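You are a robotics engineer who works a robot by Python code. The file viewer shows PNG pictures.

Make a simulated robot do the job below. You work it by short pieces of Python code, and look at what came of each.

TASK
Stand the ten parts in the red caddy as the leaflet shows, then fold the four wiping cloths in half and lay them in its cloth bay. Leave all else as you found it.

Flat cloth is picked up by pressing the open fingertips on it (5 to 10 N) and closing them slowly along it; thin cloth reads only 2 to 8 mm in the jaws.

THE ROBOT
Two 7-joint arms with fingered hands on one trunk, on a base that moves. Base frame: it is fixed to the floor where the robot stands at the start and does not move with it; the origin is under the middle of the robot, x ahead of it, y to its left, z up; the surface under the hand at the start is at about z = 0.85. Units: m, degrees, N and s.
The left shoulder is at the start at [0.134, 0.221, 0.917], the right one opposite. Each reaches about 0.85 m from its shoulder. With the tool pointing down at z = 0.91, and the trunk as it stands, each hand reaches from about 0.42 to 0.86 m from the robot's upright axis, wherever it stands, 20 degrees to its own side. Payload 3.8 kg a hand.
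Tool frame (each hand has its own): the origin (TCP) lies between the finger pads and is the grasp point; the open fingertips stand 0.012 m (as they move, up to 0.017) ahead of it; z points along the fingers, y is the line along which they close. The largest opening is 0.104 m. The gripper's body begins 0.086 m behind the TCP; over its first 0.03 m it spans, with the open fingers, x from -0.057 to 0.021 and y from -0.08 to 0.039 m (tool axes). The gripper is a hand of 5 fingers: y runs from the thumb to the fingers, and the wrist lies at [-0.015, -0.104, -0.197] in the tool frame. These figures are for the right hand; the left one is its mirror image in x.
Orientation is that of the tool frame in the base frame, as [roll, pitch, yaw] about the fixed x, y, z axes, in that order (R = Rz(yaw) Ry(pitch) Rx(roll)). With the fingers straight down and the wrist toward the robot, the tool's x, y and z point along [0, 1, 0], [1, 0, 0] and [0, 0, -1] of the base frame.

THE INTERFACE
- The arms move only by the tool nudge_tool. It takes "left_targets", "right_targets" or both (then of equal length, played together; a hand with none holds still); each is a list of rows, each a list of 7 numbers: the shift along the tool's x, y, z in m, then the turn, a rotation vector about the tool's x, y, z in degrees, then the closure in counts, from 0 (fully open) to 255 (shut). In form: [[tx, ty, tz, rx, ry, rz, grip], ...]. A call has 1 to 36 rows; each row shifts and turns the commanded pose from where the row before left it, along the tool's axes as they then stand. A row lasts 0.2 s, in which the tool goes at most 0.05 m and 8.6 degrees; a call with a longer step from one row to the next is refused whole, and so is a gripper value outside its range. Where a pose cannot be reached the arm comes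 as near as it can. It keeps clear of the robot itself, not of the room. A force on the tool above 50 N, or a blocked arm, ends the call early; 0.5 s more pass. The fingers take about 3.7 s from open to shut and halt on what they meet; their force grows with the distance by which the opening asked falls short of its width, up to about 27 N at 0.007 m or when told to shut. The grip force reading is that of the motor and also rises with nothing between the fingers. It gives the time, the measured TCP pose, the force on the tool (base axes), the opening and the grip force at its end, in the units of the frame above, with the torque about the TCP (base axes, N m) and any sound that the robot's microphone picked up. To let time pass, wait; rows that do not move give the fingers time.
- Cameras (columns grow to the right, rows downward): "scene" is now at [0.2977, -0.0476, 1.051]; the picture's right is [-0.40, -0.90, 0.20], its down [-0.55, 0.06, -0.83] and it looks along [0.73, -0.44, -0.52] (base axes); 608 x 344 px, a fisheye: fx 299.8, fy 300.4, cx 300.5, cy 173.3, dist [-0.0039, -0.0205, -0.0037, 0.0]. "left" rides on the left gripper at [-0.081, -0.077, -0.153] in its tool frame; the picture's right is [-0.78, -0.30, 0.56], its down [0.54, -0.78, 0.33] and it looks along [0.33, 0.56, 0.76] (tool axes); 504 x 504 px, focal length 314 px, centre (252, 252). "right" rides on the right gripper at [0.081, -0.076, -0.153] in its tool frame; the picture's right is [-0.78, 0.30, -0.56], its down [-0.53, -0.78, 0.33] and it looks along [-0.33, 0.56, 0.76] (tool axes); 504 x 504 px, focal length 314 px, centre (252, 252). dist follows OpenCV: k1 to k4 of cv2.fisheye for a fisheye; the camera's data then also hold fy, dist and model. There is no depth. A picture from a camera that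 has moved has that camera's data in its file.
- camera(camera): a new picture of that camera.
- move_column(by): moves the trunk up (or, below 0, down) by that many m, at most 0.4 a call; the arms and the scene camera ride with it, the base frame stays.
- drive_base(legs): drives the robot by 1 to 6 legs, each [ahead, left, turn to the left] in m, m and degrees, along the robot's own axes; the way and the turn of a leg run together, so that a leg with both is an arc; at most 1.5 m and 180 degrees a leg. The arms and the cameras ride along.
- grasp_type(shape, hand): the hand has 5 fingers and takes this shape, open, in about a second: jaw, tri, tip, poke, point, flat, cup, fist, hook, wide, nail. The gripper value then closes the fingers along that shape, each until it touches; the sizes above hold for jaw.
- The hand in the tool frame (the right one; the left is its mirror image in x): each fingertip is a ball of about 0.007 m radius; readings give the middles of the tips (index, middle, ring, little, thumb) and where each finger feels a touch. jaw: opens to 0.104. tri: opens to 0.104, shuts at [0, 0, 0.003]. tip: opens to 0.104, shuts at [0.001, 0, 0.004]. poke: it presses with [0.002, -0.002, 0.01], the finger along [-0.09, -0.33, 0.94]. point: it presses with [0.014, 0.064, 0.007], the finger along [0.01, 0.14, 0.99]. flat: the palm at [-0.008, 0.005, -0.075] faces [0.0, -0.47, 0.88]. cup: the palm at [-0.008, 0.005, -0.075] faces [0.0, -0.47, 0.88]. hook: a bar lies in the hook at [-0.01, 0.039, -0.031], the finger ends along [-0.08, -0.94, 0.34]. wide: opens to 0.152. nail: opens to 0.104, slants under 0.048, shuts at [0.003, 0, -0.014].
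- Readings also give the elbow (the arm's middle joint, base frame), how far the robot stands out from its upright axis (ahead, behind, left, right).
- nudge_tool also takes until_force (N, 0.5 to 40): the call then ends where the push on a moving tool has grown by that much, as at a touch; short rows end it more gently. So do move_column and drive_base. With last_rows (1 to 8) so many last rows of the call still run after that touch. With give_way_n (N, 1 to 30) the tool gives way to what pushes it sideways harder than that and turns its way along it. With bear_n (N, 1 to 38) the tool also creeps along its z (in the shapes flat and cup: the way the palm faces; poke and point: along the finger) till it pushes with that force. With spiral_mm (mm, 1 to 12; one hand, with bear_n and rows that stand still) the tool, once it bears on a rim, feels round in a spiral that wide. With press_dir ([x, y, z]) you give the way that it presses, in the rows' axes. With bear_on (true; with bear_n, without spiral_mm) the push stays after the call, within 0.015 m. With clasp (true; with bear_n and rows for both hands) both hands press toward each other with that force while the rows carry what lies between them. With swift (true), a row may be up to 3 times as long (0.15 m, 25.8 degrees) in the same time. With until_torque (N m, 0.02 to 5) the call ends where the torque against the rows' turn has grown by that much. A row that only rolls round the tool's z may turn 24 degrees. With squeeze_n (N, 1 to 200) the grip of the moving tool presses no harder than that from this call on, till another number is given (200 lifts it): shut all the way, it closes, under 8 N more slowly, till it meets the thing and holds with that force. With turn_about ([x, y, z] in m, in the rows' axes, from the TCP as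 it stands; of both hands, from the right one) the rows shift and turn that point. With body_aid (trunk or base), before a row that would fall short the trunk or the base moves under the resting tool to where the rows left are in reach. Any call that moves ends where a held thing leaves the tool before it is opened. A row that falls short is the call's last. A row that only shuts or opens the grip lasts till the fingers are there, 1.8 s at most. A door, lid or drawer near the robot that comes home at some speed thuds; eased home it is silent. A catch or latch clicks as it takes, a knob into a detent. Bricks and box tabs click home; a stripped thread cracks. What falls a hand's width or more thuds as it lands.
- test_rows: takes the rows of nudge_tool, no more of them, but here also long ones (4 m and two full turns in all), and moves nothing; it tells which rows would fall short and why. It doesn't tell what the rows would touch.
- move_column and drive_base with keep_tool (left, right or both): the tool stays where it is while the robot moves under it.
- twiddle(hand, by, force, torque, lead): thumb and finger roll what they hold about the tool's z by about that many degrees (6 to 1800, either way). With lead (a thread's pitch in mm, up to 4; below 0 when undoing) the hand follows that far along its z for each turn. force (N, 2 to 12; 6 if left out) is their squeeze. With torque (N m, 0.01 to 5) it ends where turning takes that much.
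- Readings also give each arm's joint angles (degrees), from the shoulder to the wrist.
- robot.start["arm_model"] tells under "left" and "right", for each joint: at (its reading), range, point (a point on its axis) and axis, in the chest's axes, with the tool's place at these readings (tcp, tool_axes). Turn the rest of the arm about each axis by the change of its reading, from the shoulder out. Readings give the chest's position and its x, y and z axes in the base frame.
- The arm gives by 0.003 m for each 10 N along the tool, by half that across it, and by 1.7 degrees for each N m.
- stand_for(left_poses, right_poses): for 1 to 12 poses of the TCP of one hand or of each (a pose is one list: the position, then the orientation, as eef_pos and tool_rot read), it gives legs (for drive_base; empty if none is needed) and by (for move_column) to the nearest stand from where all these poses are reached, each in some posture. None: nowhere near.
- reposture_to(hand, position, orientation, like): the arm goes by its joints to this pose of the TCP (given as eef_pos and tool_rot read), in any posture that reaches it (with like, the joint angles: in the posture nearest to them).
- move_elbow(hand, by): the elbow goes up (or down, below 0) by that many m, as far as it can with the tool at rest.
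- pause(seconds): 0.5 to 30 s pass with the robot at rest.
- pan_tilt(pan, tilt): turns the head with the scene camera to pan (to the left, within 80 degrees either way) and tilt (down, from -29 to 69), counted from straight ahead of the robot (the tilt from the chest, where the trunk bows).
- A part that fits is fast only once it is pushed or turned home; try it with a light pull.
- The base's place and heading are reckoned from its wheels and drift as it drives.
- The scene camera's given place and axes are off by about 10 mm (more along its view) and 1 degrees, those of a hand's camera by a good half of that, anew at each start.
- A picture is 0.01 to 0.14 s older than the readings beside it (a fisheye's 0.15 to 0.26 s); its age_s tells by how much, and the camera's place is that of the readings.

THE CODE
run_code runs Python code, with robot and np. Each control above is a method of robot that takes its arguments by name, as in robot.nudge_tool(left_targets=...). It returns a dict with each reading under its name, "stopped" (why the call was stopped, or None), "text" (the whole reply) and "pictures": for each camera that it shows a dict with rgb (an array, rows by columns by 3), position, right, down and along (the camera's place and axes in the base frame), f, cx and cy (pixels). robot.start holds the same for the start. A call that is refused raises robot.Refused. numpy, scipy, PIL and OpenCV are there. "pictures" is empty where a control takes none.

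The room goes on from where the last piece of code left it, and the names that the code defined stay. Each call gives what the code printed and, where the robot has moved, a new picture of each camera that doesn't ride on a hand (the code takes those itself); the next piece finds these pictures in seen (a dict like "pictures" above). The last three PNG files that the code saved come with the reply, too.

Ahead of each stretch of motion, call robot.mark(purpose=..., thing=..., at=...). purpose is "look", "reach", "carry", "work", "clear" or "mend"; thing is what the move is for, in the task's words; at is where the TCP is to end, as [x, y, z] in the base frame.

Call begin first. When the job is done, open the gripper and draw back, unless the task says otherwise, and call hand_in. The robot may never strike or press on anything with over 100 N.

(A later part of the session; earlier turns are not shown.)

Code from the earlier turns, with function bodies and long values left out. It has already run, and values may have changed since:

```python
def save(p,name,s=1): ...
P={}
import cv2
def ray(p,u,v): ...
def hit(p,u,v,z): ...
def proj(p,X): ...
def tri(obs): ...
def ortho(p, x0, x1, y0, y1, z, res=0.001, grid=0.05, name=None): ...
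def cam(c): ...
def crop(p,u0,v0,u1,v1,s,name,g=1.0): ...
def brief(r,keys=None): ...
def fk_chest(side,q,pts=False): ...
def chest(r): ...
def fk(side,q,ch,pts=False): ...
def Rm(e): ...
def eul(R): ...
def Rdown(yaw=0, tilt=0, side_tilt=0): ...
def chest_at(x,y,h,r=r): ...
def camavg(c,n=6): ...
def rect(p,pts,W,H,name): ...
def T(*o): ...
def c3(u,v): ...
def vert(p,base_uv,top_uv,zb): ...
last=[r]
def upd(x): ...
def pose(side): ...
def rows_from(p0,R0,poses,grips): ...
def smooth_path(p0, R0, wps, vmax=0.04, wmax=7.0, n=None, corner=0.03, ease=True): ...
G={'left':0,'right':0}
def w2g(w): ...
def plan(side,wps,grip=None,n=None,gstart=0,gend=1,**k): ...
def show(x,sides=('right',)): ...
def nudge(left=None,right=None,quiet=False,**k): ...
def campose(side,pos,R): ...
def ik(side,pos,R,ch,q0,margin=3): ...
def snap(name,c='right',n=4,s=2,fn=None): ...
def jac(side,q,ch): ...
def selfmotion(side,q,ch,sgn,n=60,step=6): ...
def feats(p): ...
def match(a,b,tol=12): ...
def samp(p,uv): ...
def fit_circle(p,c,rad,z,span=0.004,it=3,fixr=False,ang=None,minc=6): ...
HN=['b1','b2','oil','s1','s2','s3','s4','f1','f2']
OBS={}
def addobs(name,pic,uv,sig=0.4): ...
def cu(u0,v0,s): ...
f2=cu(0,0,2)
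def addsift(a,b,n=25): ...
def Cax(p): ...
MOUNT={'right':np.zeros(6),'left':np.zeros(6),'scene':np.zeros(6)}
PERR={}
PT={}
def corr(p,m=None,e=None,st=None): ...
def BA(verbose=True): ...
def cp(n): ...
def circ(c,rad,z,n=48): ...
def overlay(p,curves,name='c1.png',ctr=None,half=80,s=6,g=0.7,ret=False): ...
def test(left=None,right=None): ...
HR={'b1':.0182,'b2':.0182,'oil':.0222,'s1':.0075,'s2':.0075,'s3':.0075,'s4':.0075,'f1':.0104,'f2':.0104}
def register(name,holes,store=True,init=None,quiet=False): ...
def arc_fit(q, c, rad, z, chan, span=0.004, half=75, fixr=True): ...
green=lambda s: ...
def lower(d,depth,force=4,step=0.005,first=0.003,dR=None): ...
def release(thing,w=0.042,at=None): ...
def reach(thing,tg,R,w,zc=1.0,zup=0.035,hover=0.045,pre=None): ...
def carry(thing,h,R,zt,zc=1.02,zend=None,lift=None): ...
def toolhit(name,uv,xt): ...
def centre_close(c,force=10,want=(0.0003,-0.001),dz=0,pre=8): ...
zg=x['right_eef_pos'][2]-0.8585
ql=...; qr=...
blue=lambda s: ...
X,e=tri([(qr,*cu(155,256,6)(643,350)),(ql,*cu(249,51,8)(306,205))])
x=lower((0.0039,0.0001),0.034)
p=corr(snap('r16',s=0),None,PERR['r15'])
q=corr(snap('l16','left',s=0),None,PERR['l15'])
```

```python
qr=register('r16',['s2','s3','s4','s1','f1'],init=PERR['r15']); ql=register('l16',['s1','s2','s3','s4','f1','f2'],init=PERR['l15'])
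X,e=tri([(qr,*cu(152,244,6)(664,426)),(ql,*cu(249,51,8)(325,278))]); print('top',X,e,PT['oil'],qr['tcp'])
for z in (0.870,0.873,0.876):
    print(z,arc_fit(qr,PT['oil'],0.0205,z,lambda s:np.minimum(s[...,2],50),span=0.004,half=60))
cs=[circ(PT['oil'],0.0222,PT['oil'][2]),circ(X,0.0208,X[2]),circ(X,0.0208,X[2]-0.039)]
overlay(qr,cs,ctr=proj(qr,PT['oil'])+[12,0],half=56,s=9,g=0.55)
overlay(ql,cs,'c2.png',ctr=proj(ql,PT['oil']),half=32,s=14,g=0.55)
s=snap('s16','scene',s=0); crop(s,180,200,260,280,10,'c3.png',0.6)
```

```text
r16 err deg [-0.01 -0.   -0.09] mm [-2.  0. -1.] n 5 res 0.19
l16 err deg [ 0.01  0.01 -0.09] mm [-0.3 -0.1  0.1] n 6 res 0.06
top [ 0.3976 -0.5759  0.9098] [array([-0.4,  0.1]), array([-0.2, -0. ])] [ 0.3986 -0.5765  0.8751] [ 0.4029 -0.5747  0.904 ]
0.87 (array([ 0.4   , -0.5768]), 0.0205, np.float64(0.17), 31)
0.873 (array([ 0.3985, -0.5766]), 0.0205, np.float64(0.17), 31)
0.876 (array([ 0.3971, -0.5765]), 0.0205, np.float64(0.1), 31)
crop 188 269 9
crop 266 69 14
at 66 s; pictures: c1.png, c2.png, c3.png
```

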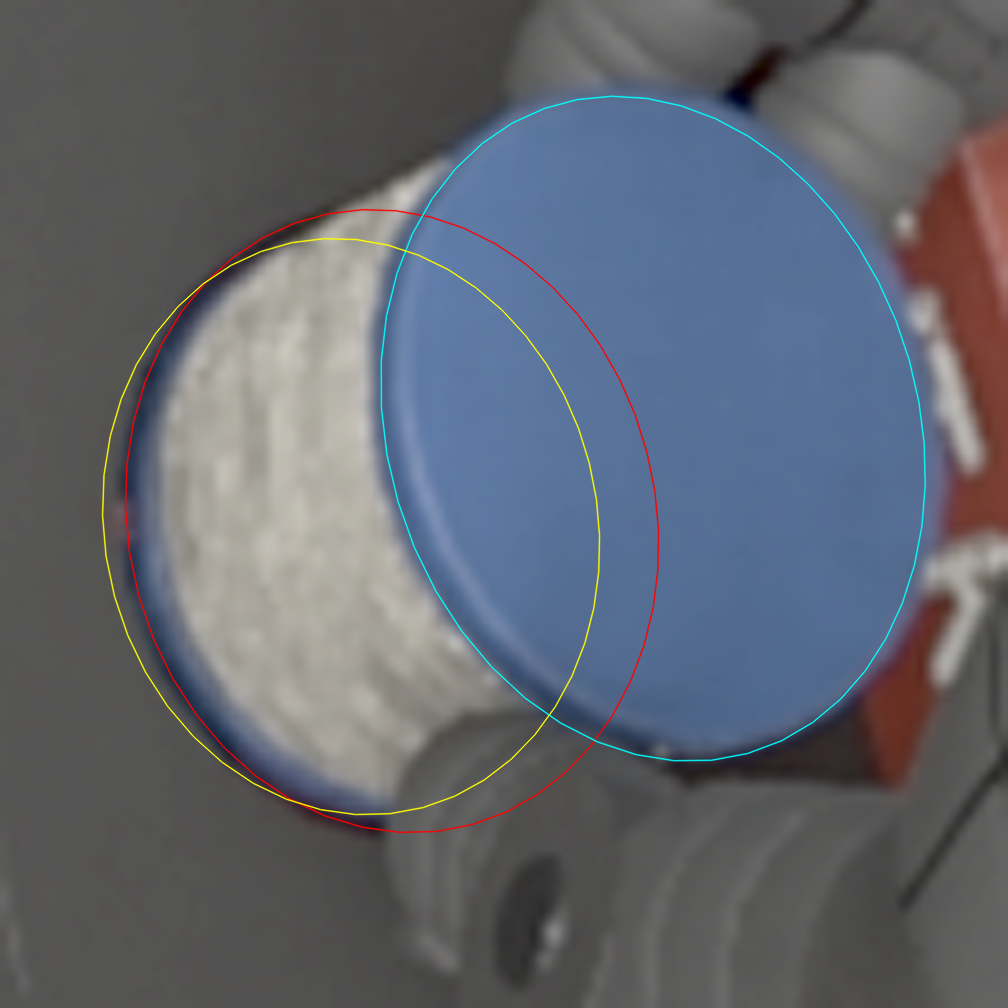

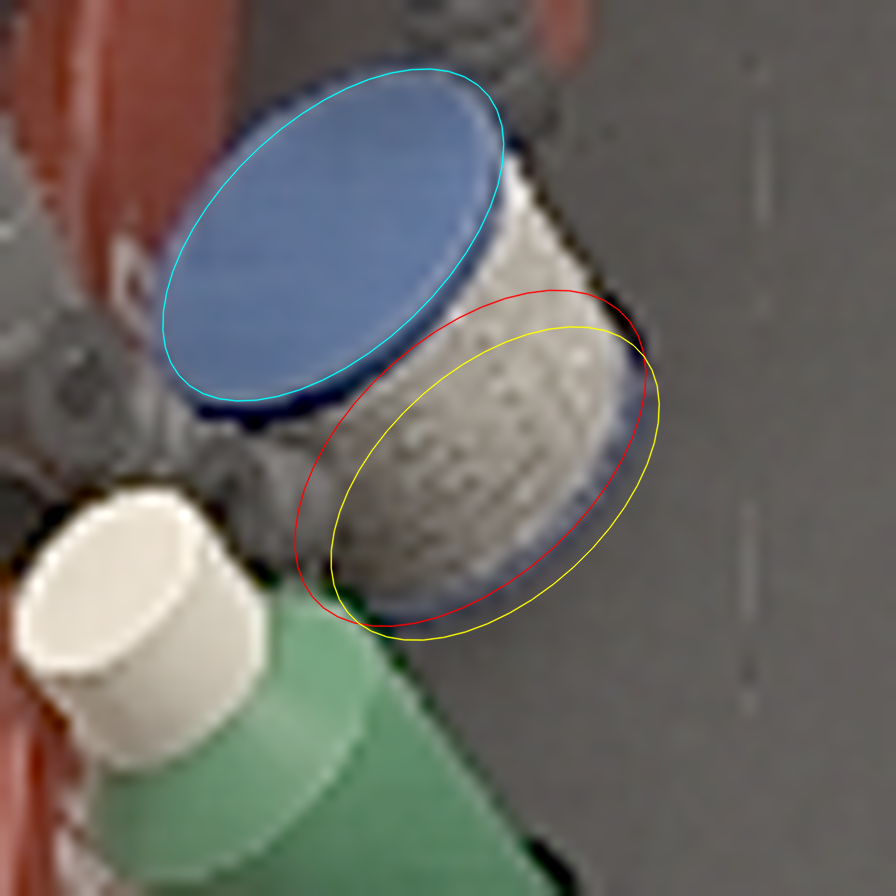

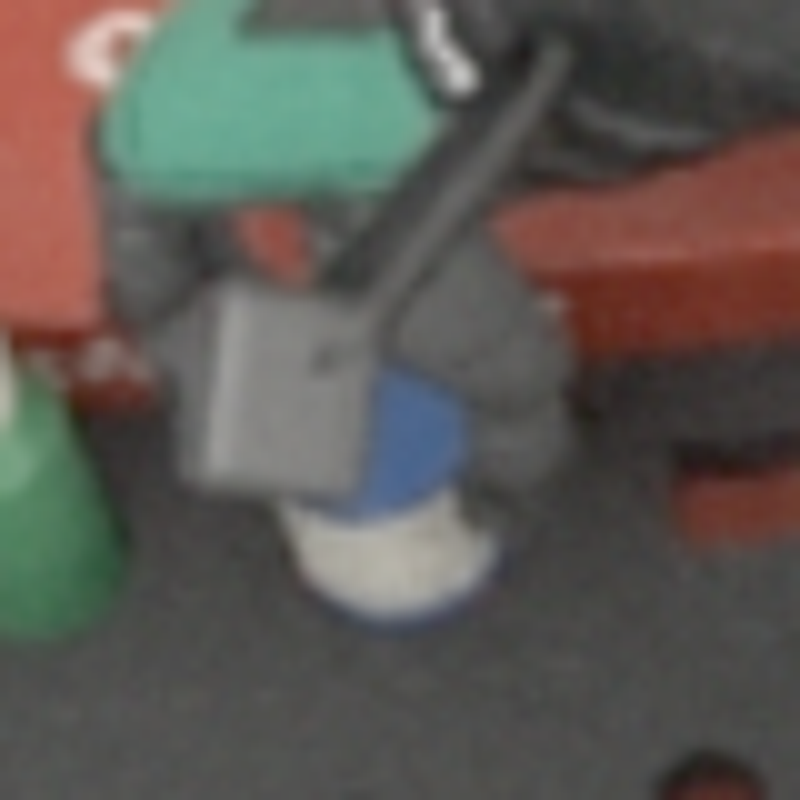

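```python
robot.mark(purpose='work',thing='blue filter',at=[0.402,-0.575,0.891])
x=lower((-0.001,-0.0003),0.024,step=0.004,first=0.002,force=4)
p=corr(snap('r17',s=0),None,PERR['r16']); overlay(p,[circ(PT['oil'],0.0222,PT['oil'][2])],ctr=proj(p,PT['oil'])+[10,0],half=65,s=7,g=0.55)
```

```text
t 67.4 stopped: stopped in row 6 (right hand): the force on the tool changed by as much as was asked; the commanded pose now lies on the row's line, as far along as the tool got
right [0.4019, -0.5747, 0.8956] [179.6, 0.0, 135.2] F [-0.7, 0.5, 0.3] T [0.06, -0.1, 0.08] w 0.0344 gf 8.0 q [60.7, 27.3, -71.7, 101.7, 49.7, -61.1, 19.0]
  right_touch : [[0.0071, 0.0176, 0.0036], [-0.0081, 0.017, 0.0039], None, None, [-0.0005, -0.0216, 0.0028]]
  right joints allow a turn about the tool's z of : [90.0, -130.0]
  stopped in row 6 (right hand) : the force on the tool changed by as much as was asked; the commanded pose now lies on the row's line, as far along as the tool got
crop 185 257 7
at 67 s; pictures: scene, c1.png
```

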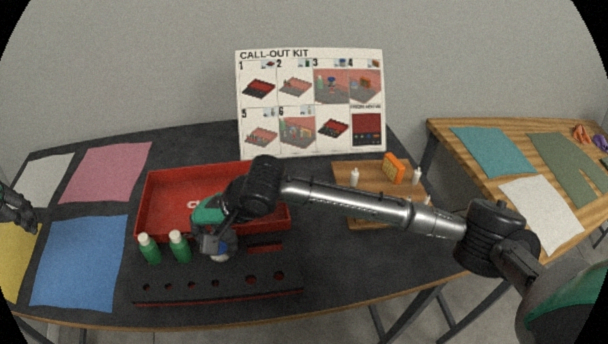

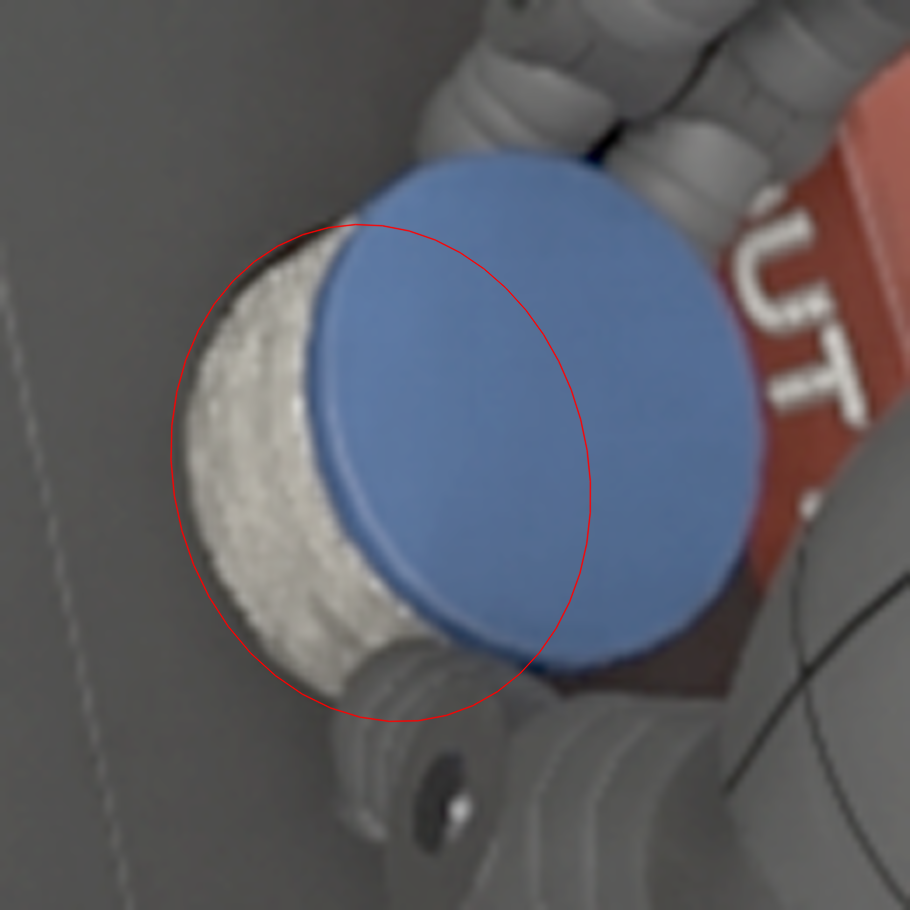

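```python
ac=np.mean([PT[k] for k in('aFL','aFR','aBL','aBR')],0); ad=(PT['aBL']+PT['aBR']-PT['aFL']-PT['aFR']); ayaw=np.degrees(np.arctan2(ad[1],ad[0])); print(ac,ayaw)
tg=np.array([ac[0],ac[1],0.9015])
p0,R0=pose('right'); ch=chest(last[0]); print(ik('right',tg,Rdown(ayaw-90),ch,[60,35,-50,80,30,-80,100]))
x=release('blue filter',0.047)
p0,R0=pose('right')
rows=plan('right',[(p0+[0,0,0.035],R0),(p0+[0.005,-0.04,0.08],Rdown(38)),(tg+[-0.01,0.035,0.08],Rdown(ayaw-82)),(tg+[0,0,0.045],Rdown(ayaw-90)),(tg,Rdown(ayaw-90))],grip=w2g(0.042),corner=0.02,gstart=0.2,gend=0.6,wmax=8.0); print(len(rows))
test(right=rows)
```

```text
[ 0.5133 -1.0335  0.9114] 2.610404784660304
(array([ 67.3629,  31.9751, -56.4214,  55.0348,  24.2703, -95.2866,  95.3812]), np.float64(1.620899488879556e-07), np.float64(5.064500609796862e-05))
27
TEST: every row is in reach
at 69 s; pictures: scene
```

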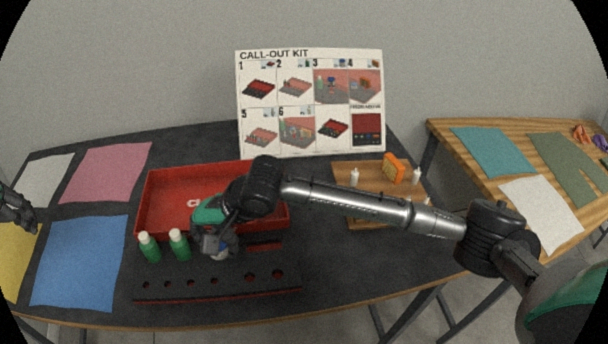

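```python
show(last[0]); print(last[0].get('right_touch'),last[0]['right_fingertips'],last[0]['chest position'])
snap('r18',s=2); snap('l18','left',s=0); snap('s18','scene',s=0)
for a_,b_ in (('l16','l18'),('l15','l16'),('s16','s18')):
    ka,da=feats(P[a_]); kb,db=feats(P[b_]); D=[]
    for m,n in cv2.BFMatcher().knnMatch(da,db,k=2):
        if m.distance<0.6*n.distance: D.append(np.r_[ka[m.queryIdx],kb[m.trainIdx]-ka[m.queryIdx]])
    D=np.array(D)
    box={'l':[(40,0,190,130),(320,20,365,190)],'s':[(235,50,385,150),(130,180,305,300)]}[a_[0]]
    for b in box:
        k=(D[:,0]>b[0])&(D[:,1]>b[1])&(D[:,0]<b[2])&(D[:,1]<b[3]); print(a_,b_,b,k.sum(),np.median(D[k,2:],0))
for n in ('l15','l16','l18'):
    q=corr(P[n],None,PERR['l15']); print(n,[ (fit_circle(q,PT[h],HR[h],PT[h][2],span=0.007)[0]-PT[h][:2]).round(4).tolist() for h in ('s1','s4','f2')])
```

```text
t 68.9 stopped: None
right [0.4001, -0.5749, 0.8955] [179.8, -0.1, 135.2] F [-4.5, -1.0, 0.9] T [0.04, -0.09, 0.07] w 0.0487 gf 0.1 q [60.6, 27.4, -71.7, 101.8, 49.8, -61.2, 19.0]
  left_mean force : [0.13, 0.1, -0.21]
  right_mean force : [-2.73, -0.54, 0.61]
  right_touch : [None, [-0.0158, 0.0493, -0.0095], None, None, None]
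  right joints allow a turn about the tool's z of : [90.0, -130.0]
[None, [-0.0158, 0.0493, -0.0095], None, None, None] [[0.0092, 0.0305, 0.0034], [-0.0087, 0.0314, 0.0028], [-0.0249, -0.007, -0.0584], [-0.0367, -0.0084, -0.0644], [0.0008, -0.0322, 0.0032]] [-0.0757, -0.5802, 1.2144]
l16 l18 (40, 0, 190, 130) 283 [0.0648 0.4087]
l16 l18 (320, 20, 365, 190) 4 [-3.9861  3.0866]
l15 l16 (40, 0, 190, 130) 739 [ 0.0067 -0.048 ]
l15 l16 (320, 20, 365, 190) 10 [-0.3253  0.0734]
s16 s18 (235, 50, 385, 150) 257 [-0.0589  0.1092]
s16 s18 (130, 180, 305, 300) 27 [ 0.7038 -0.999 ]
l15 [[-0.0001, -0.0001], [0.0, -0.0], [-0.0, -0.0]]
l16 [[0.0003, -0.0003], [0.0003, -0.0003], [0.0004, -0.0004]]
l18 [[0.009, 0.0009], [0.0079, 0.0012], [0.0069, 0.0011]]
at 70 s; pictures: right.png
```

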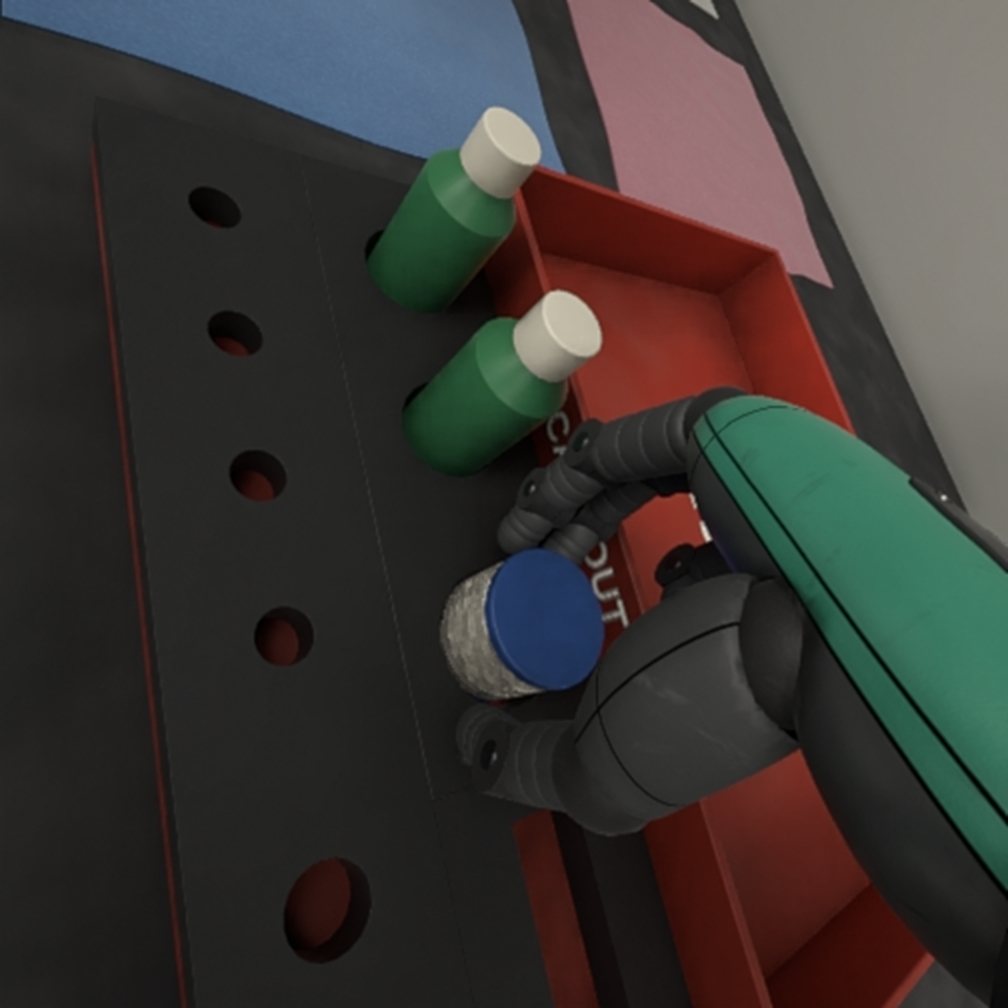

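```python
p0,R0=pose('right')
rows=plan('right',[(p0+[0,0,0.035],R0),(p0+[0.005,-0.04,0.08],Rdown(38)),(tg+[-0.01,0.035,0.08],Rdown(ayaw-82)),(tg+[0,0,0.045],Rdown(ayaw-90)),(tg,Rdown(ayaw-90))],grip=w2g(0.040),corner=0.02,gstart=0.2,gend=0.6,wmax=8.0)
robot.mark(purpose='reach',thing='air filter',at=tg.tolist())
x=nudge(right=rows); print(x.get('right_touch'))
p=corr(snap('r19',s=2)); snap('l19','left',s=0)
box=np.array([PT[k] for k in('aFL','aFR','aBR','aBL','aFL')])
overlay(p,[box,box*[1,1,0]+[0,0,0.8585]],half=110,s=4)
for h in HN: OBS['old_'+h]=OBS.pop(h); PT['old_'+h]=PT[h].copy()
for h in ('cBR','cFR','cFL','cBL'): OBS['old_'+h]=OBS.pop(h); PT['old_'+h]=PT[h].copy()
q=corr(P['l19'],None,PERR['l15']); hs=['s1','s2','s3','s4','f1','f2']
A=np.array([PT[h][:2] for h in hs]); B=np.array([fit_circle(q,PT[h]+[0.008,0.001,0],HR[h],PT[h][2],span=0.005)[0] for h in hs]); print(B-A)
def move_caddy(A,B):
    a0,b0=A.mean(0),B.mean(0); th=np.arctan2(np.sum((A-a0)[:,0]*(B-b0)[:,1]-(A-a0)[:,1]*(B-b0)[:,0]),np.sum((A-a0)*(B-b0))); R2=np.array([[np.cos(th),-np.sin(th)],[np.sin(th),np.cos(th)]]); print('shift',b0-a0,'deg',np.degrees(th))
    for h in HN+['cBR','cFR','cFL','cBL']: PT[h]=np.r_[R2@(PT[h][:2]-a0)+b0,PT[h][2]]
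move_caddy(A,B); PERR['l19']=PERR['l15'].copy()
ortho(cp('l19'),0.30,0.46,-0.74,-0.54,0.875,res=0.0002,grid=0.02,name='o1.png');
```

```text
t 75.4 stopped: None
right [0.5148, -1.0343, 0.9022] [179.9, 0.0, 2.5] F [-0.2, -0.3, 0.1] T [0.04, -0.02, 0.01] w 0.0417 gf 0.0 q [67.3, 31.5, -55.9, 54.4, 23.6, -95.3, 95.1]
  right joints allow a turn about the tool's z of : [20.0, -130.0]
None
crop 149 201 4
[[0.0095 0.0008]
 [0.0091 0.001 ]
 [0.0088 0.0012]
 [0.0084 0.0012]
 [0.0077 0.001 ]
 [0.0073 0.001 ]]
shift [0.0085 0.001 ] deg -0.49764852647079444
at 75 s; pictures: scene, right.png, c1.png, o1.png
```

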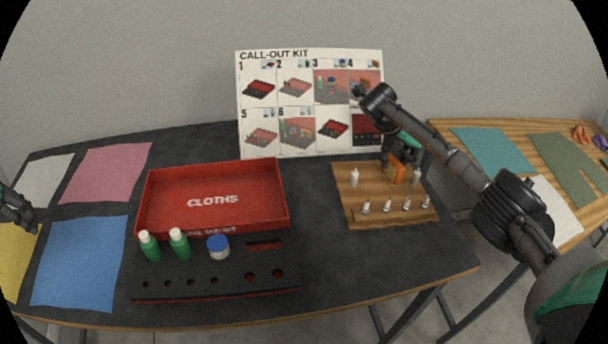

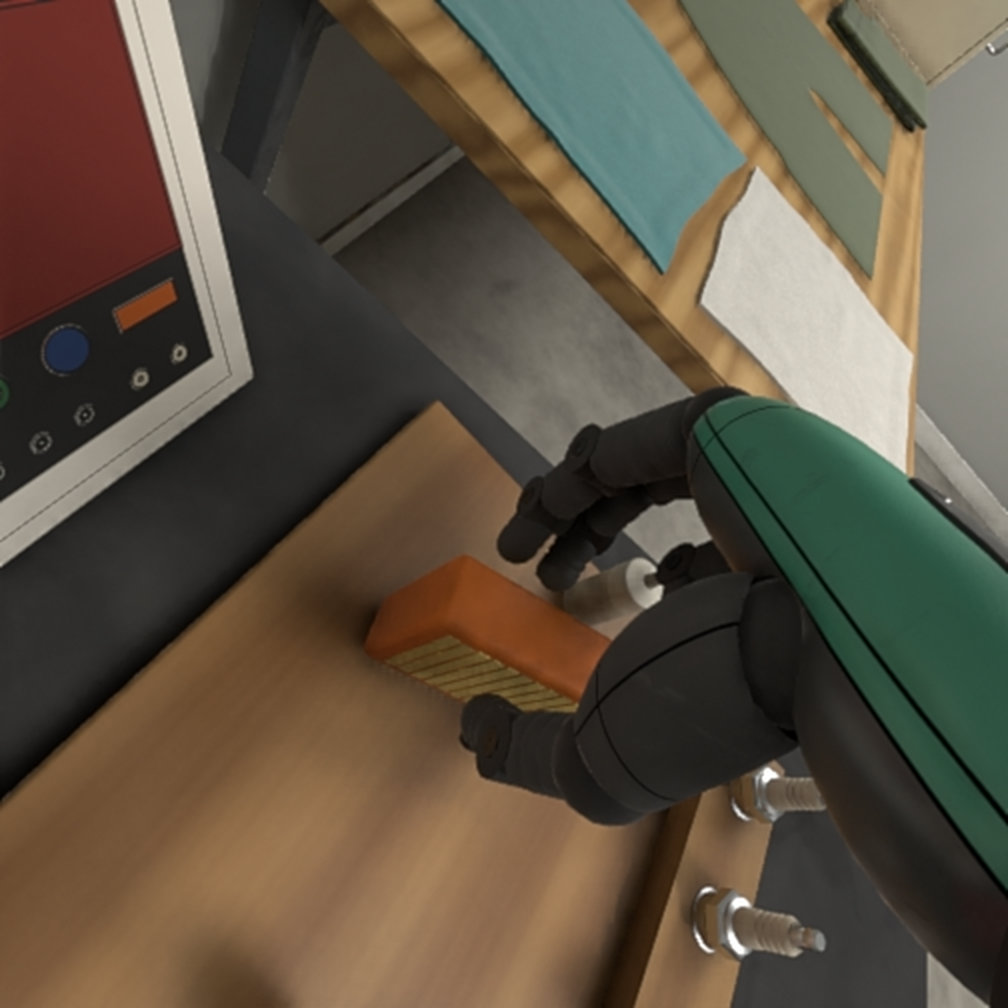

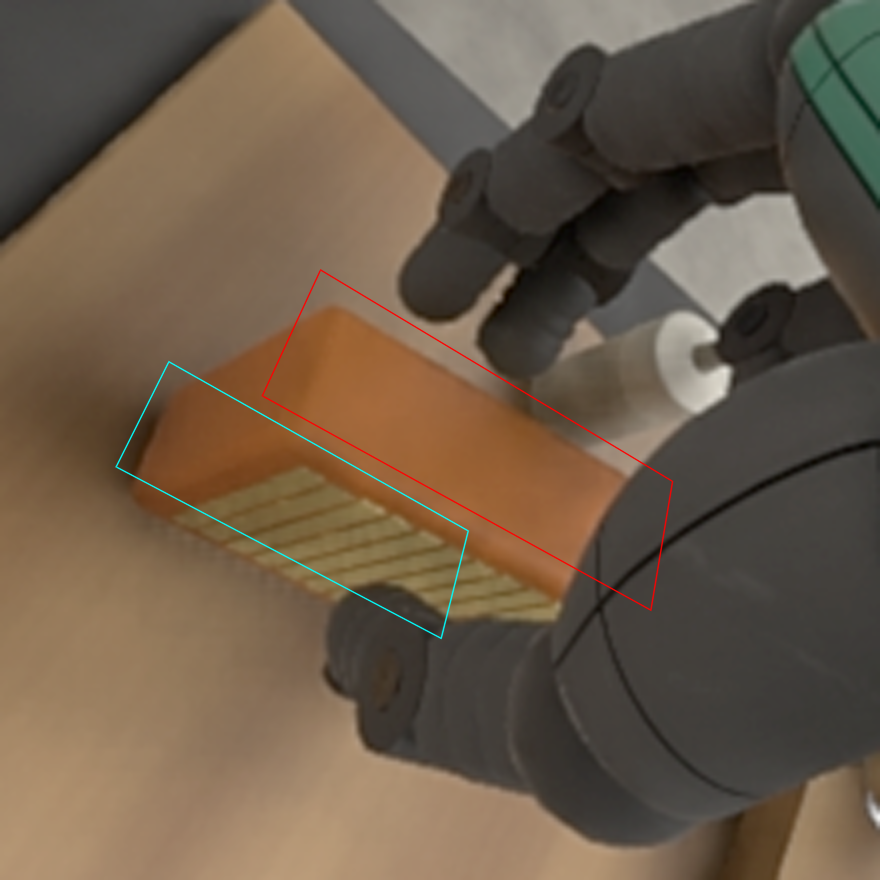

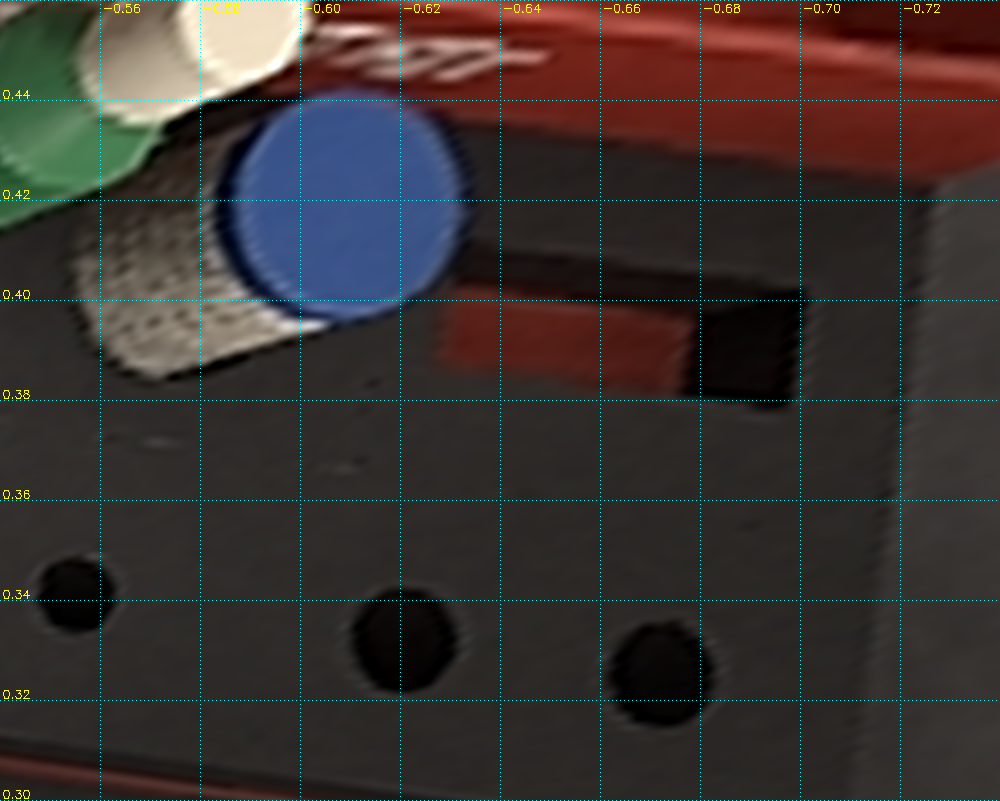

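```python
p=corr(P['r19']); print({k:(proj(p,PT[k])*2).round() for k in('p2','p3','p4','ff2','wBR')})
c19=cu(149,201,4)
addobs('wBR','r19',f2(438,400),0.5); addobs('aBR','r19',c19(331,304),1.0); addobs('aBL','r19',c19(282,430),1.0); addobs('p3','r19',f2(823,941),0.6)
addobs('lBR','r19',f2(253,378),0.5); addobs('lBR','r5',f2(577,657),0.5); addobs('lBR','r6',f2(468,426),0.5); addobs('lBR','right4',f2(378,338),0.5)
m=match('r5','r19'); print(len(m)); addsift('r5','r19',15)
keep={h:PT[h].copy() for h in HN}; e_l=PERR['l15'].copy()
BA(False); BA(False)
print(MOUNT['right'],{k:PERR[k].round(4) for k in ['r6','r7','r13','r9','r12','r15','r19']})
for n in ['p2','p3','p4','ff1','ff2','aFL','aFR','aBL','aBR','wBR','lBR','old_b1','old_f2']: print(n,PT[n],[round(float(np.linalg.norm(proj(cp(p_),PT[n])-OBS[n][p_][0])),1) for p_ in OBS[n]])
q=cp('r19'); box=np.array([PT[k] for k in('aFL','aFR','aBR','aBL','aFL')])
overlay(q,[box,box*[1,1,0]+[0,0,0.8585]],half=110,s=4)
ortho(cp('left4'),0.36,0.42,-0.72,-0.61,PT['old_oil'][2],res=0.0001,grid=0.01,name='o1.png');
```

```text
{'p2': array([ 781., 1131.]), 'p3': array([814., 929.]), 'p4': array([838., 784.]), 'ff2': array([666., 561.]), 'wBR': array([432., 387.])}
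7
rms 0.9113177693925464 it 11
rms 0.9110087579124247 it 11
[-0.0058 -0.003   0.0146 -0.002  -0.0024 -0.0014] {'r6': array([ 0.0003, -0.0034,  0.0027,  0.0012,  0.0004,  0.0011]), 'r7': array([-0.0005,  0.0006, -0.0014,  0.0012,  0.0008,  0.0011]), 'r13': array([ 0.0002,  0.0006, -0.0009, -0.001 ,  0.0004,  0.    ]), 'r9': array([-0.0006, -0.0004, -0.0013,  0.0006, -0.0012,  0.0001]), 'r12': array([ 0.0007,  0.0011, -0.001 , -0.0001, -0.0011, -0.0006]), 'r15': array([-0.0004, -0.0001, -0.0012, -0.0011, -0.    , -0.001 ]), 'r19': array([-0.0005, -0.0014, -0.0022,  0.0021, -0.0016,  0.0007])}
p2 [ 0.3998 -0.9454  0.9169] [0.7, 0.2, 0.4]
p3 [ 0.3885 -0.994   0.9165] [0.1, 0.2, 0.1, 0.1]
p4 [ 0.3774 -1.0427  0.9162] [0.3, 0.1, 0.2]
ff1 [ 0.5154 -0.9203  0.9118] [0.1, 0.1, 0.2]
ff2 [ 0.4701 -1.082   0.9111] [0.5, 0.2, 0.8]
aFL [ 0.4777 -1.0236  0.9144] [1.3, 0.5, 0.7, 0.1]
aFR [ 0.4793 -1.0439  0.9146] [0.1, 0.4, 0.5, 0.2]
aBL [ 0.5449 -1.0206  0.9115] [0.2, 0.5, 0.2]
aBR [ 0.5458 -1.0408  0.9114] [0.4, 0.1, 0.7]
wBR [ 0.5633 -1.1266  0.8574] [0.4, 0.2, 0.3]
lBR [ 0.623  -1.0865  0.853 ] [0.1, 0.5, 0.5, 0.5]
old_b1 [ 0.4167 -0.4376  0.8762] [0.0, 0.1, 0.1, 0.0, 0.1]
old_f2 [ 0.3173 -0.6717  0.8777] [0.0, 0.1, 0.1, 0.4, 0.0, 0.0, 0.0, 0.0]
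crop 151 206 4
at 75 s; pictures: c1.png, o1.png
```

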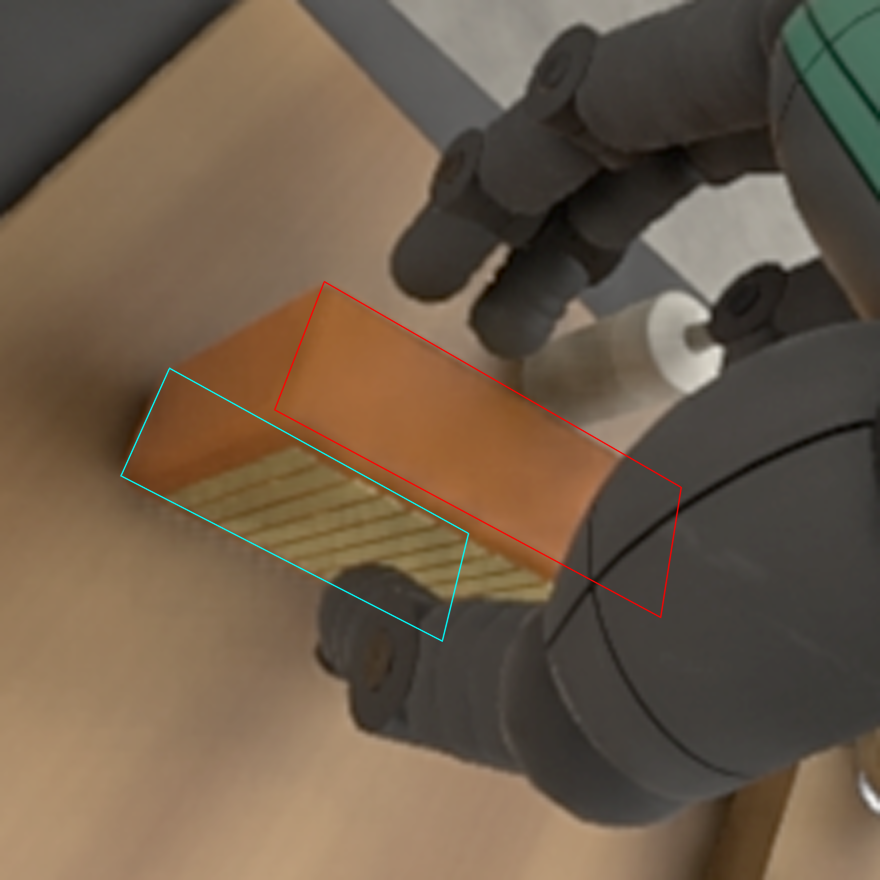

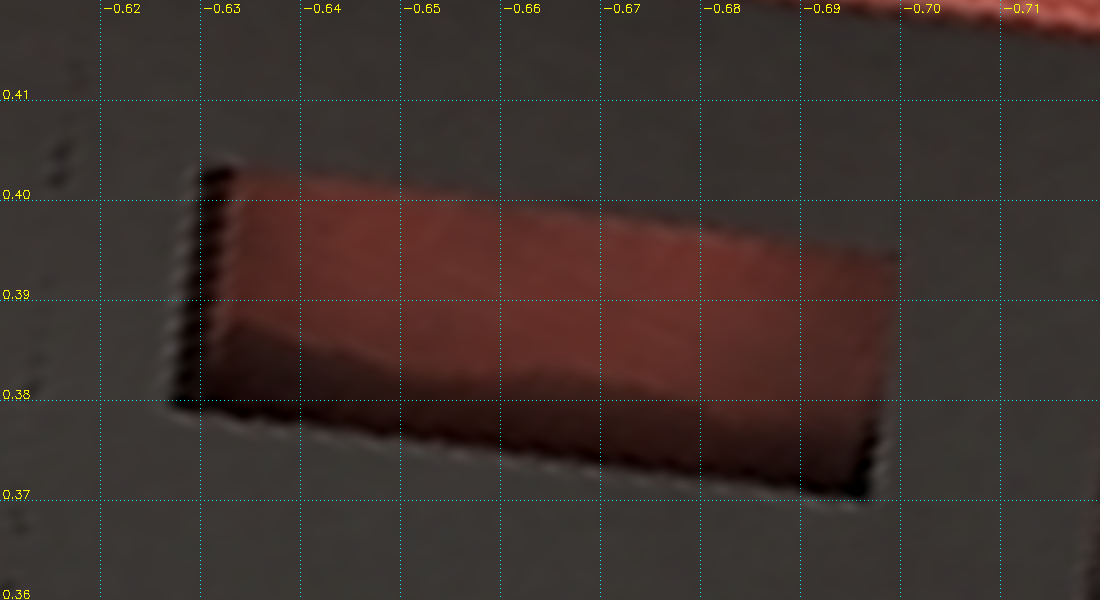

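```python
for h in HN+['cBR','cFR','cFL','cBL']: PT[h]=PT['old_'+h].copy()
zf=np.mean([PT[h][2] for h in HN])
SL=['sl0','sl1','sl2','sl3']
for k,v in zip(SL,[(0.4035,-0.6302),(0.3943,-0.7000),(0.3700,-0.6968),(0.3792,-0.6270)]): PT[k]=np.r_[v,PT['oil'][2]]
def move_caddy(A,B):
    a0,b0=A.mean(0),B.mean(0); th=np.arctan2(np.sum((A-a0)[:,0]*(B-b0)[:,1]-(A-a0)[:,1]*(B-b0)[:,0]),np.sum((A-a0)*(B-b0))); R2=np.array([[np.cos(th),-np.sin(th)],[np.sin(th),np.cos(th)]]); print('shift',b0-a0,'deg',np.degrees(th))
    for h in HN+['cBR','cFR','cFL','cBL']+SL: PT[h]=np.r_[R2@(PT[h][:2]-a0)+b0,PT[h][2]]
PERR['l19']=PERR['l15'].copy(); q=cp('l19')
A=np.array([PT[h][:2] for h in hs]); B=np.array([fit_circle(q,PT[h]+[0.008,0.001,0],HR[h],PT[h][2],span=0.005)[0] for h in hs]); move_caddy(A,B)
slot=np.mean([PT[k] for k in SL],0); sd=PT['s1']-PT['f2']; cyaw=np.degrees(np.arctan2(sd[1],sd[0]))-90; print(slot,cyaw,{h:PT[h] for h in HN})
ac=np.mean([PT[k] for k in('aFL','aFR','aBL','aBR')],0)
x=centre_close(ac-PERR['r19'][3:],8,want=(0.0003,-0.0008),dz=0.001,pre=0); print(x['right_fingertips'])
zg=x['right_eef_pos'][2]+PERR['r19'][5]-0.859; print(zg); snap('r20',s=0)
if x['right_gripper_width']>0.014 and sum(t is not None for t in x['right_touch'])==3:
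    p0,R0=pose('right'); h=slot+[0.001,0.001,0]; zt=slot[2]+0.009+zg; R=Rdown(cyaw)
    rows=plan('right',[(np.r_[p0[:2],0.985],R0),(np.r_[p0[:2]+[-0.012,0.03],0.992],Rdown(ayaw-84)),(np.r_[h[:2]+[0.008,-0.03],0.98],R),(np.r_[h[:2],zt+0.027],R),(np.r_[h[:2],zt],R)],corner=0.02,wmax=8); print(len(rows))
    if test(right=rows):
        robot.mark(purpose='carry',thing='air filter',at=[h[0],h[1],zt-0.022])
        x=nudge(right=rows)
        snap('r21',s=2); snap('l21','left',s=0)
        qr=register('r21',['s3','s4','f1','f2'],store=False,init=PERR['r12']); ql=register('l21',['s1','s2','s3','s4','f1','f2'],store=False,init=PERR['l19'])
        sl=np.array([PT[k] for k in SL+SL[:1]])
        overlay(qr,[sl],ctr=proj(qr,slot),half=80,s=6,g=0.6)
        overlay(ql,[sl],'c2.png',ctr=proj(ql,slot),half=45,s=10,g=0.6)
```

```text
shift [0.0084 0.0011] deg -0.49900063975858805
[ 0.3941 -0.6629  0.8769] -7.979554141574326 {'b1': array([ 0.426 , -0.4373,  0.8762]), 'b2': array([ 0.4167, -0.5025,  0.8765]), 'oil': array([ 0.4065, -0.5754,  0.8769]), 's1': array([ 0.36  , -0.4181,  0.8768]), 's2': array([ 0.3536, -0.4636,  0.877 ]), 's3': array([ 0.3472, -0.509 ,  0.8772]), 's4': array([ 0.3408, -0.5544,  0.8773]), 'f1': array([ 0.3317, -0.6195,  0.8774]), 'f2': array([ 0.3246, -0.6705,  0.8777])}
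shift [-0.0051 -0.0031 -0.001 ]
t 77.7 stopped: None
right [0.51, -1.0314, 0.9043] [179.8, 0.0, 2.5] F [0.1, -0.2, 0.3] T [0.0, 0.0, -0.01] w 0.0185 gf 8.1 q [66.5, 32.7, -55.6, 57.3, 23.8, -96.6, 95.8]
  left_mean force : [0.09, -0.1, -0.12]
  right_mean force : [-0.04, -0.3, 0.05]
  right_touch : [[0.0077, 0.0103, 0.0034], [-0.0073, 0.0104, 0.0036], None, None, [0.0005, -0.0123, 0.0031]]
  right joints allow a turn about the tool's z of : [20.0, -140.0]
[[0.0081, 0.0164, 0.0041], [-0.0086, 0.0152, 0.0039], [-0.0245, -0.008, -0.0618], [-0.0358, -0.0072, -0.067], [0.0002, -0.0161, 0.0028]]
0.0459727496635276
19
TEST: every row is in reach
t 82.0 stopped: None
right [0.3944, -0.6621, 0.9322] [-179.9, 0.0, 82.0] F [0.0, -0.2, -0.2] T [0.03, 0.0, 0.02] w 0.0193 gf 7.8 q [60.5, 31.6, -69.8, 115.0, 28.2, -92.5, 72.8]
  right_touch : [[0.0084, 0.0094, 0.0026], [-0.0075, 0.0102, 0.0045], None, None, [-0.0007, -0.0122, 0.003]]
  right joints allow a turn about the tool's z of : [100.0, -230.0]
 skip s3 None
 skip s4 (array([ 0.3409, -0.5546]), np.float64(0.007696074414523589), np.float64(0.037848548839227586), 35)
r21 err deg [ 0.01 -0.01 -0.  ] mm [-0.6 -0.3 -0.8] n 2 res 0.03
l21 err deg [-0.    0.   -0.04] mm [-0.2 -0.2  0.5] n 6 res 0.1
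crop 137 247 6
crop 252 18 10
at 82 s; pictures: scene, right.png, c1.png, c2.png
```

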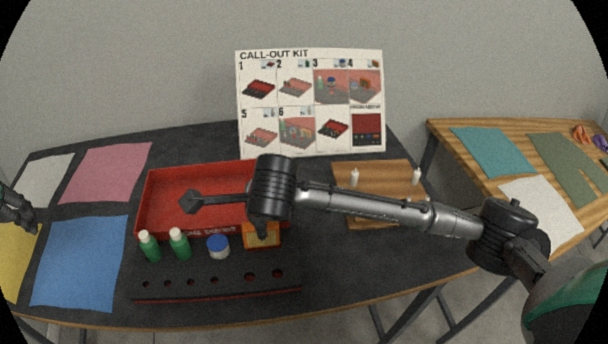

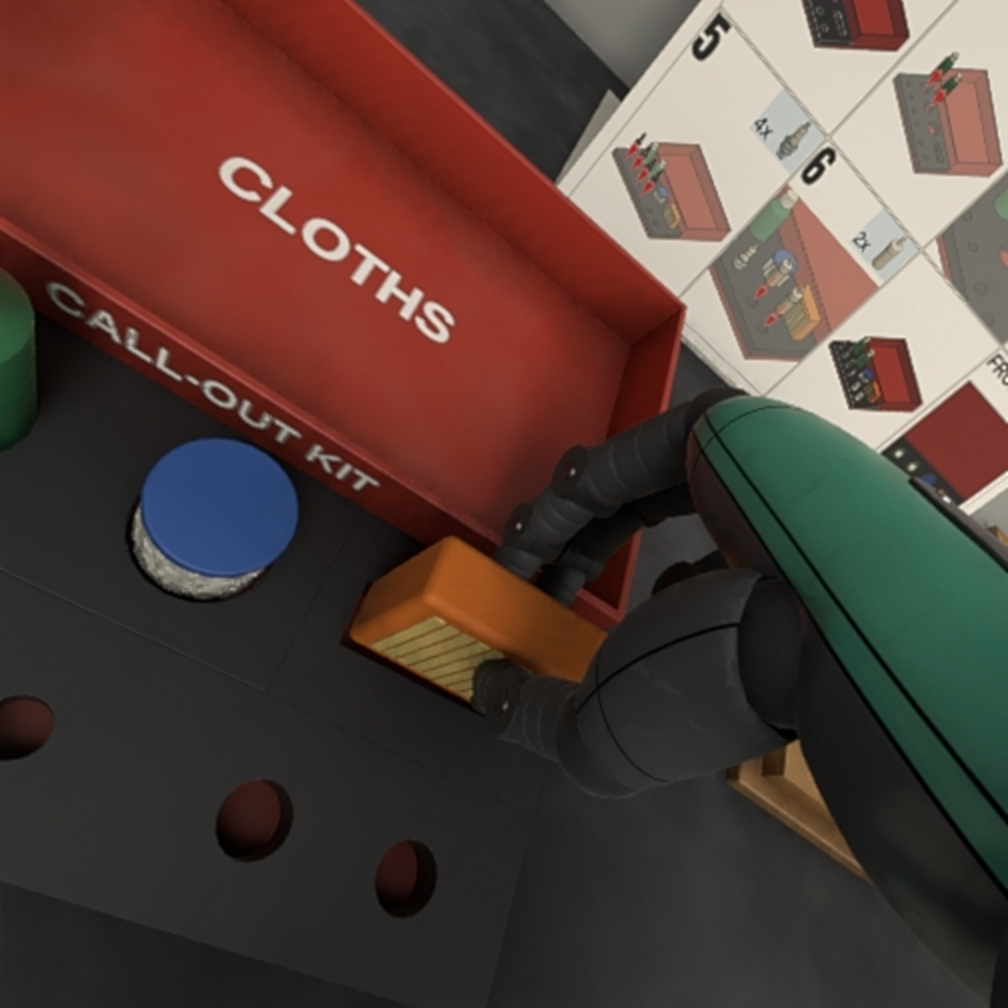

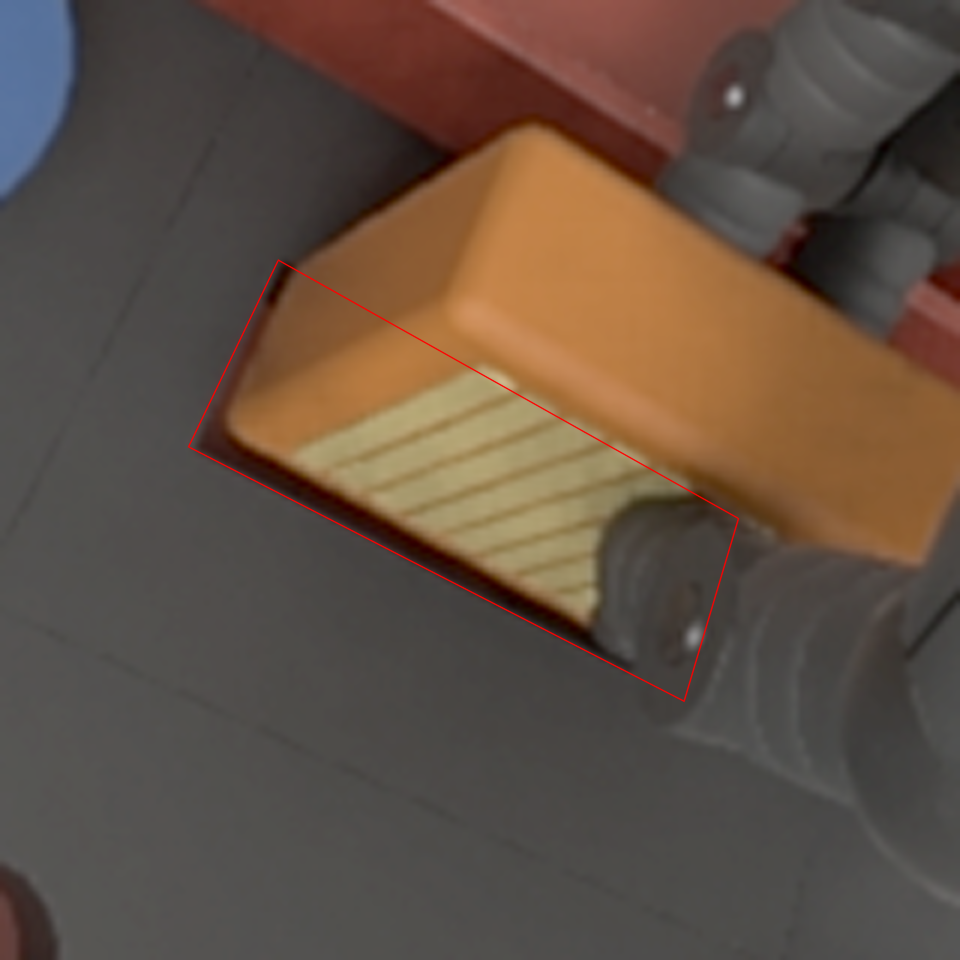

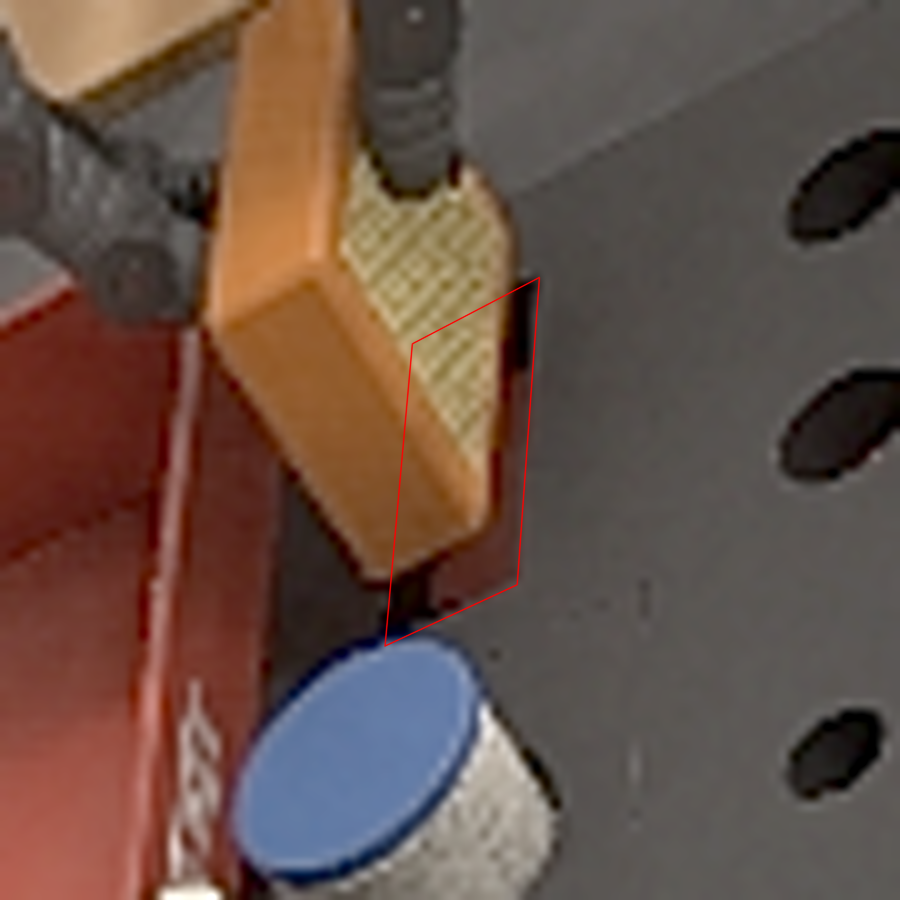

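```python
cr=cu(137,247,6); cl=cu(252,18,10); Rc=Rm([0,0,cyaw])
def loc(X): return (Rc.T@(X-slot)*1000).round(1)
for n,a,b in [('FLb',(224,428),(489,529)),('BLb',(295,266),(366,588)),('FLt',(448,316),(324,264)),('BLt',(533,116),(208,322))]:
    X,e=tri([(qr,*cr(*a)),(ql,*cl(*b))]); print(n,loc(X),e)
z=0.886
print([loc(hit(qr,*cr(*a),z)) for a in [(250,446),(420,535),(590,626)]],[loc(hit(ql,*cl(*a),z)) for a in [(490,520),(502,380),(513,240)]])
print([loc(PT[k]) for k in SL])
```

```text
FLb [-12.6  35.3  11.6] [array([-0.1,  0.5]), array([-0.2,  0. ])]
BLb [ 8.4 36.1 12. ] [array([ 0.4, -1.1]), array([ 0.5, -0.2])]
FLt [-11.4  35.   63.6] [array([0., 0.]), array([-0., -0.])]
BLt [ 8.8 35.2 64.7] [array([-0.4,  0.8]), array([-0.4, -0. ])]
[array([-11.9,  31.3,   9.1]), array([-12. ,   9. ,   9.1]), array([-12.3, -14.9,   9.1])] [array([-11.5,  30. ,   9.1]), array([-11.8,  -1.2,   9.1]), array([-11.8, -33.7,   9.1])]
[array([12.3, 35.2,  0. ]), array([ 12.2, -35.2,   0. ]), array([-12.3, -35.2,   0. ]), array([-12.2,  35.2,   0. ])]
at 82 s; pictures: none, as the robot has not moved
```

```python
d=Rc@np.array([0.0018,-0.0015,0])
x=lower(d,0.034)
p=corr(snap('r22',s=0),None,PERR['r21']); overlay(p,[sl],ctr=proj(p,slot),half=80,s=5,g=0.6)
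print('expected z',0.9043+0.004)
```

```text
t 83.9 stopped: stopped in row 7 (right hand): the force on the tool changed by as much as was asked; the commanded pose now lies on the row's line, as far along as the tool got
right [0.3963, -0.664, 0.9124] [-179.8, 0.0, 82.0] F [-0.3, 0.0, -0.3] T [0.0, -0.05, 0.0] w 0.019 gf 8.2 q [58.6, 31.9, -70.8, 113.7, 26.2, -90.1, 72.9]
  right_touch : [[0.0103, 0.0102, 0.004], [-0.0075, 0.0095, 0.0043], None, None, [-0.0006, -0.0117, 0.0031]]
  right joints allow a turn about the tool's z of : [100.0, -230.0]
  stopped in row 7 (right hand) : the force on the tool changed by as much as was asked; the commanded pose now lies on the row's line, as far along as the tool got
crop 148 244 5
expected z 0.9083
at 84 s; pictures: scene, c1.png
```

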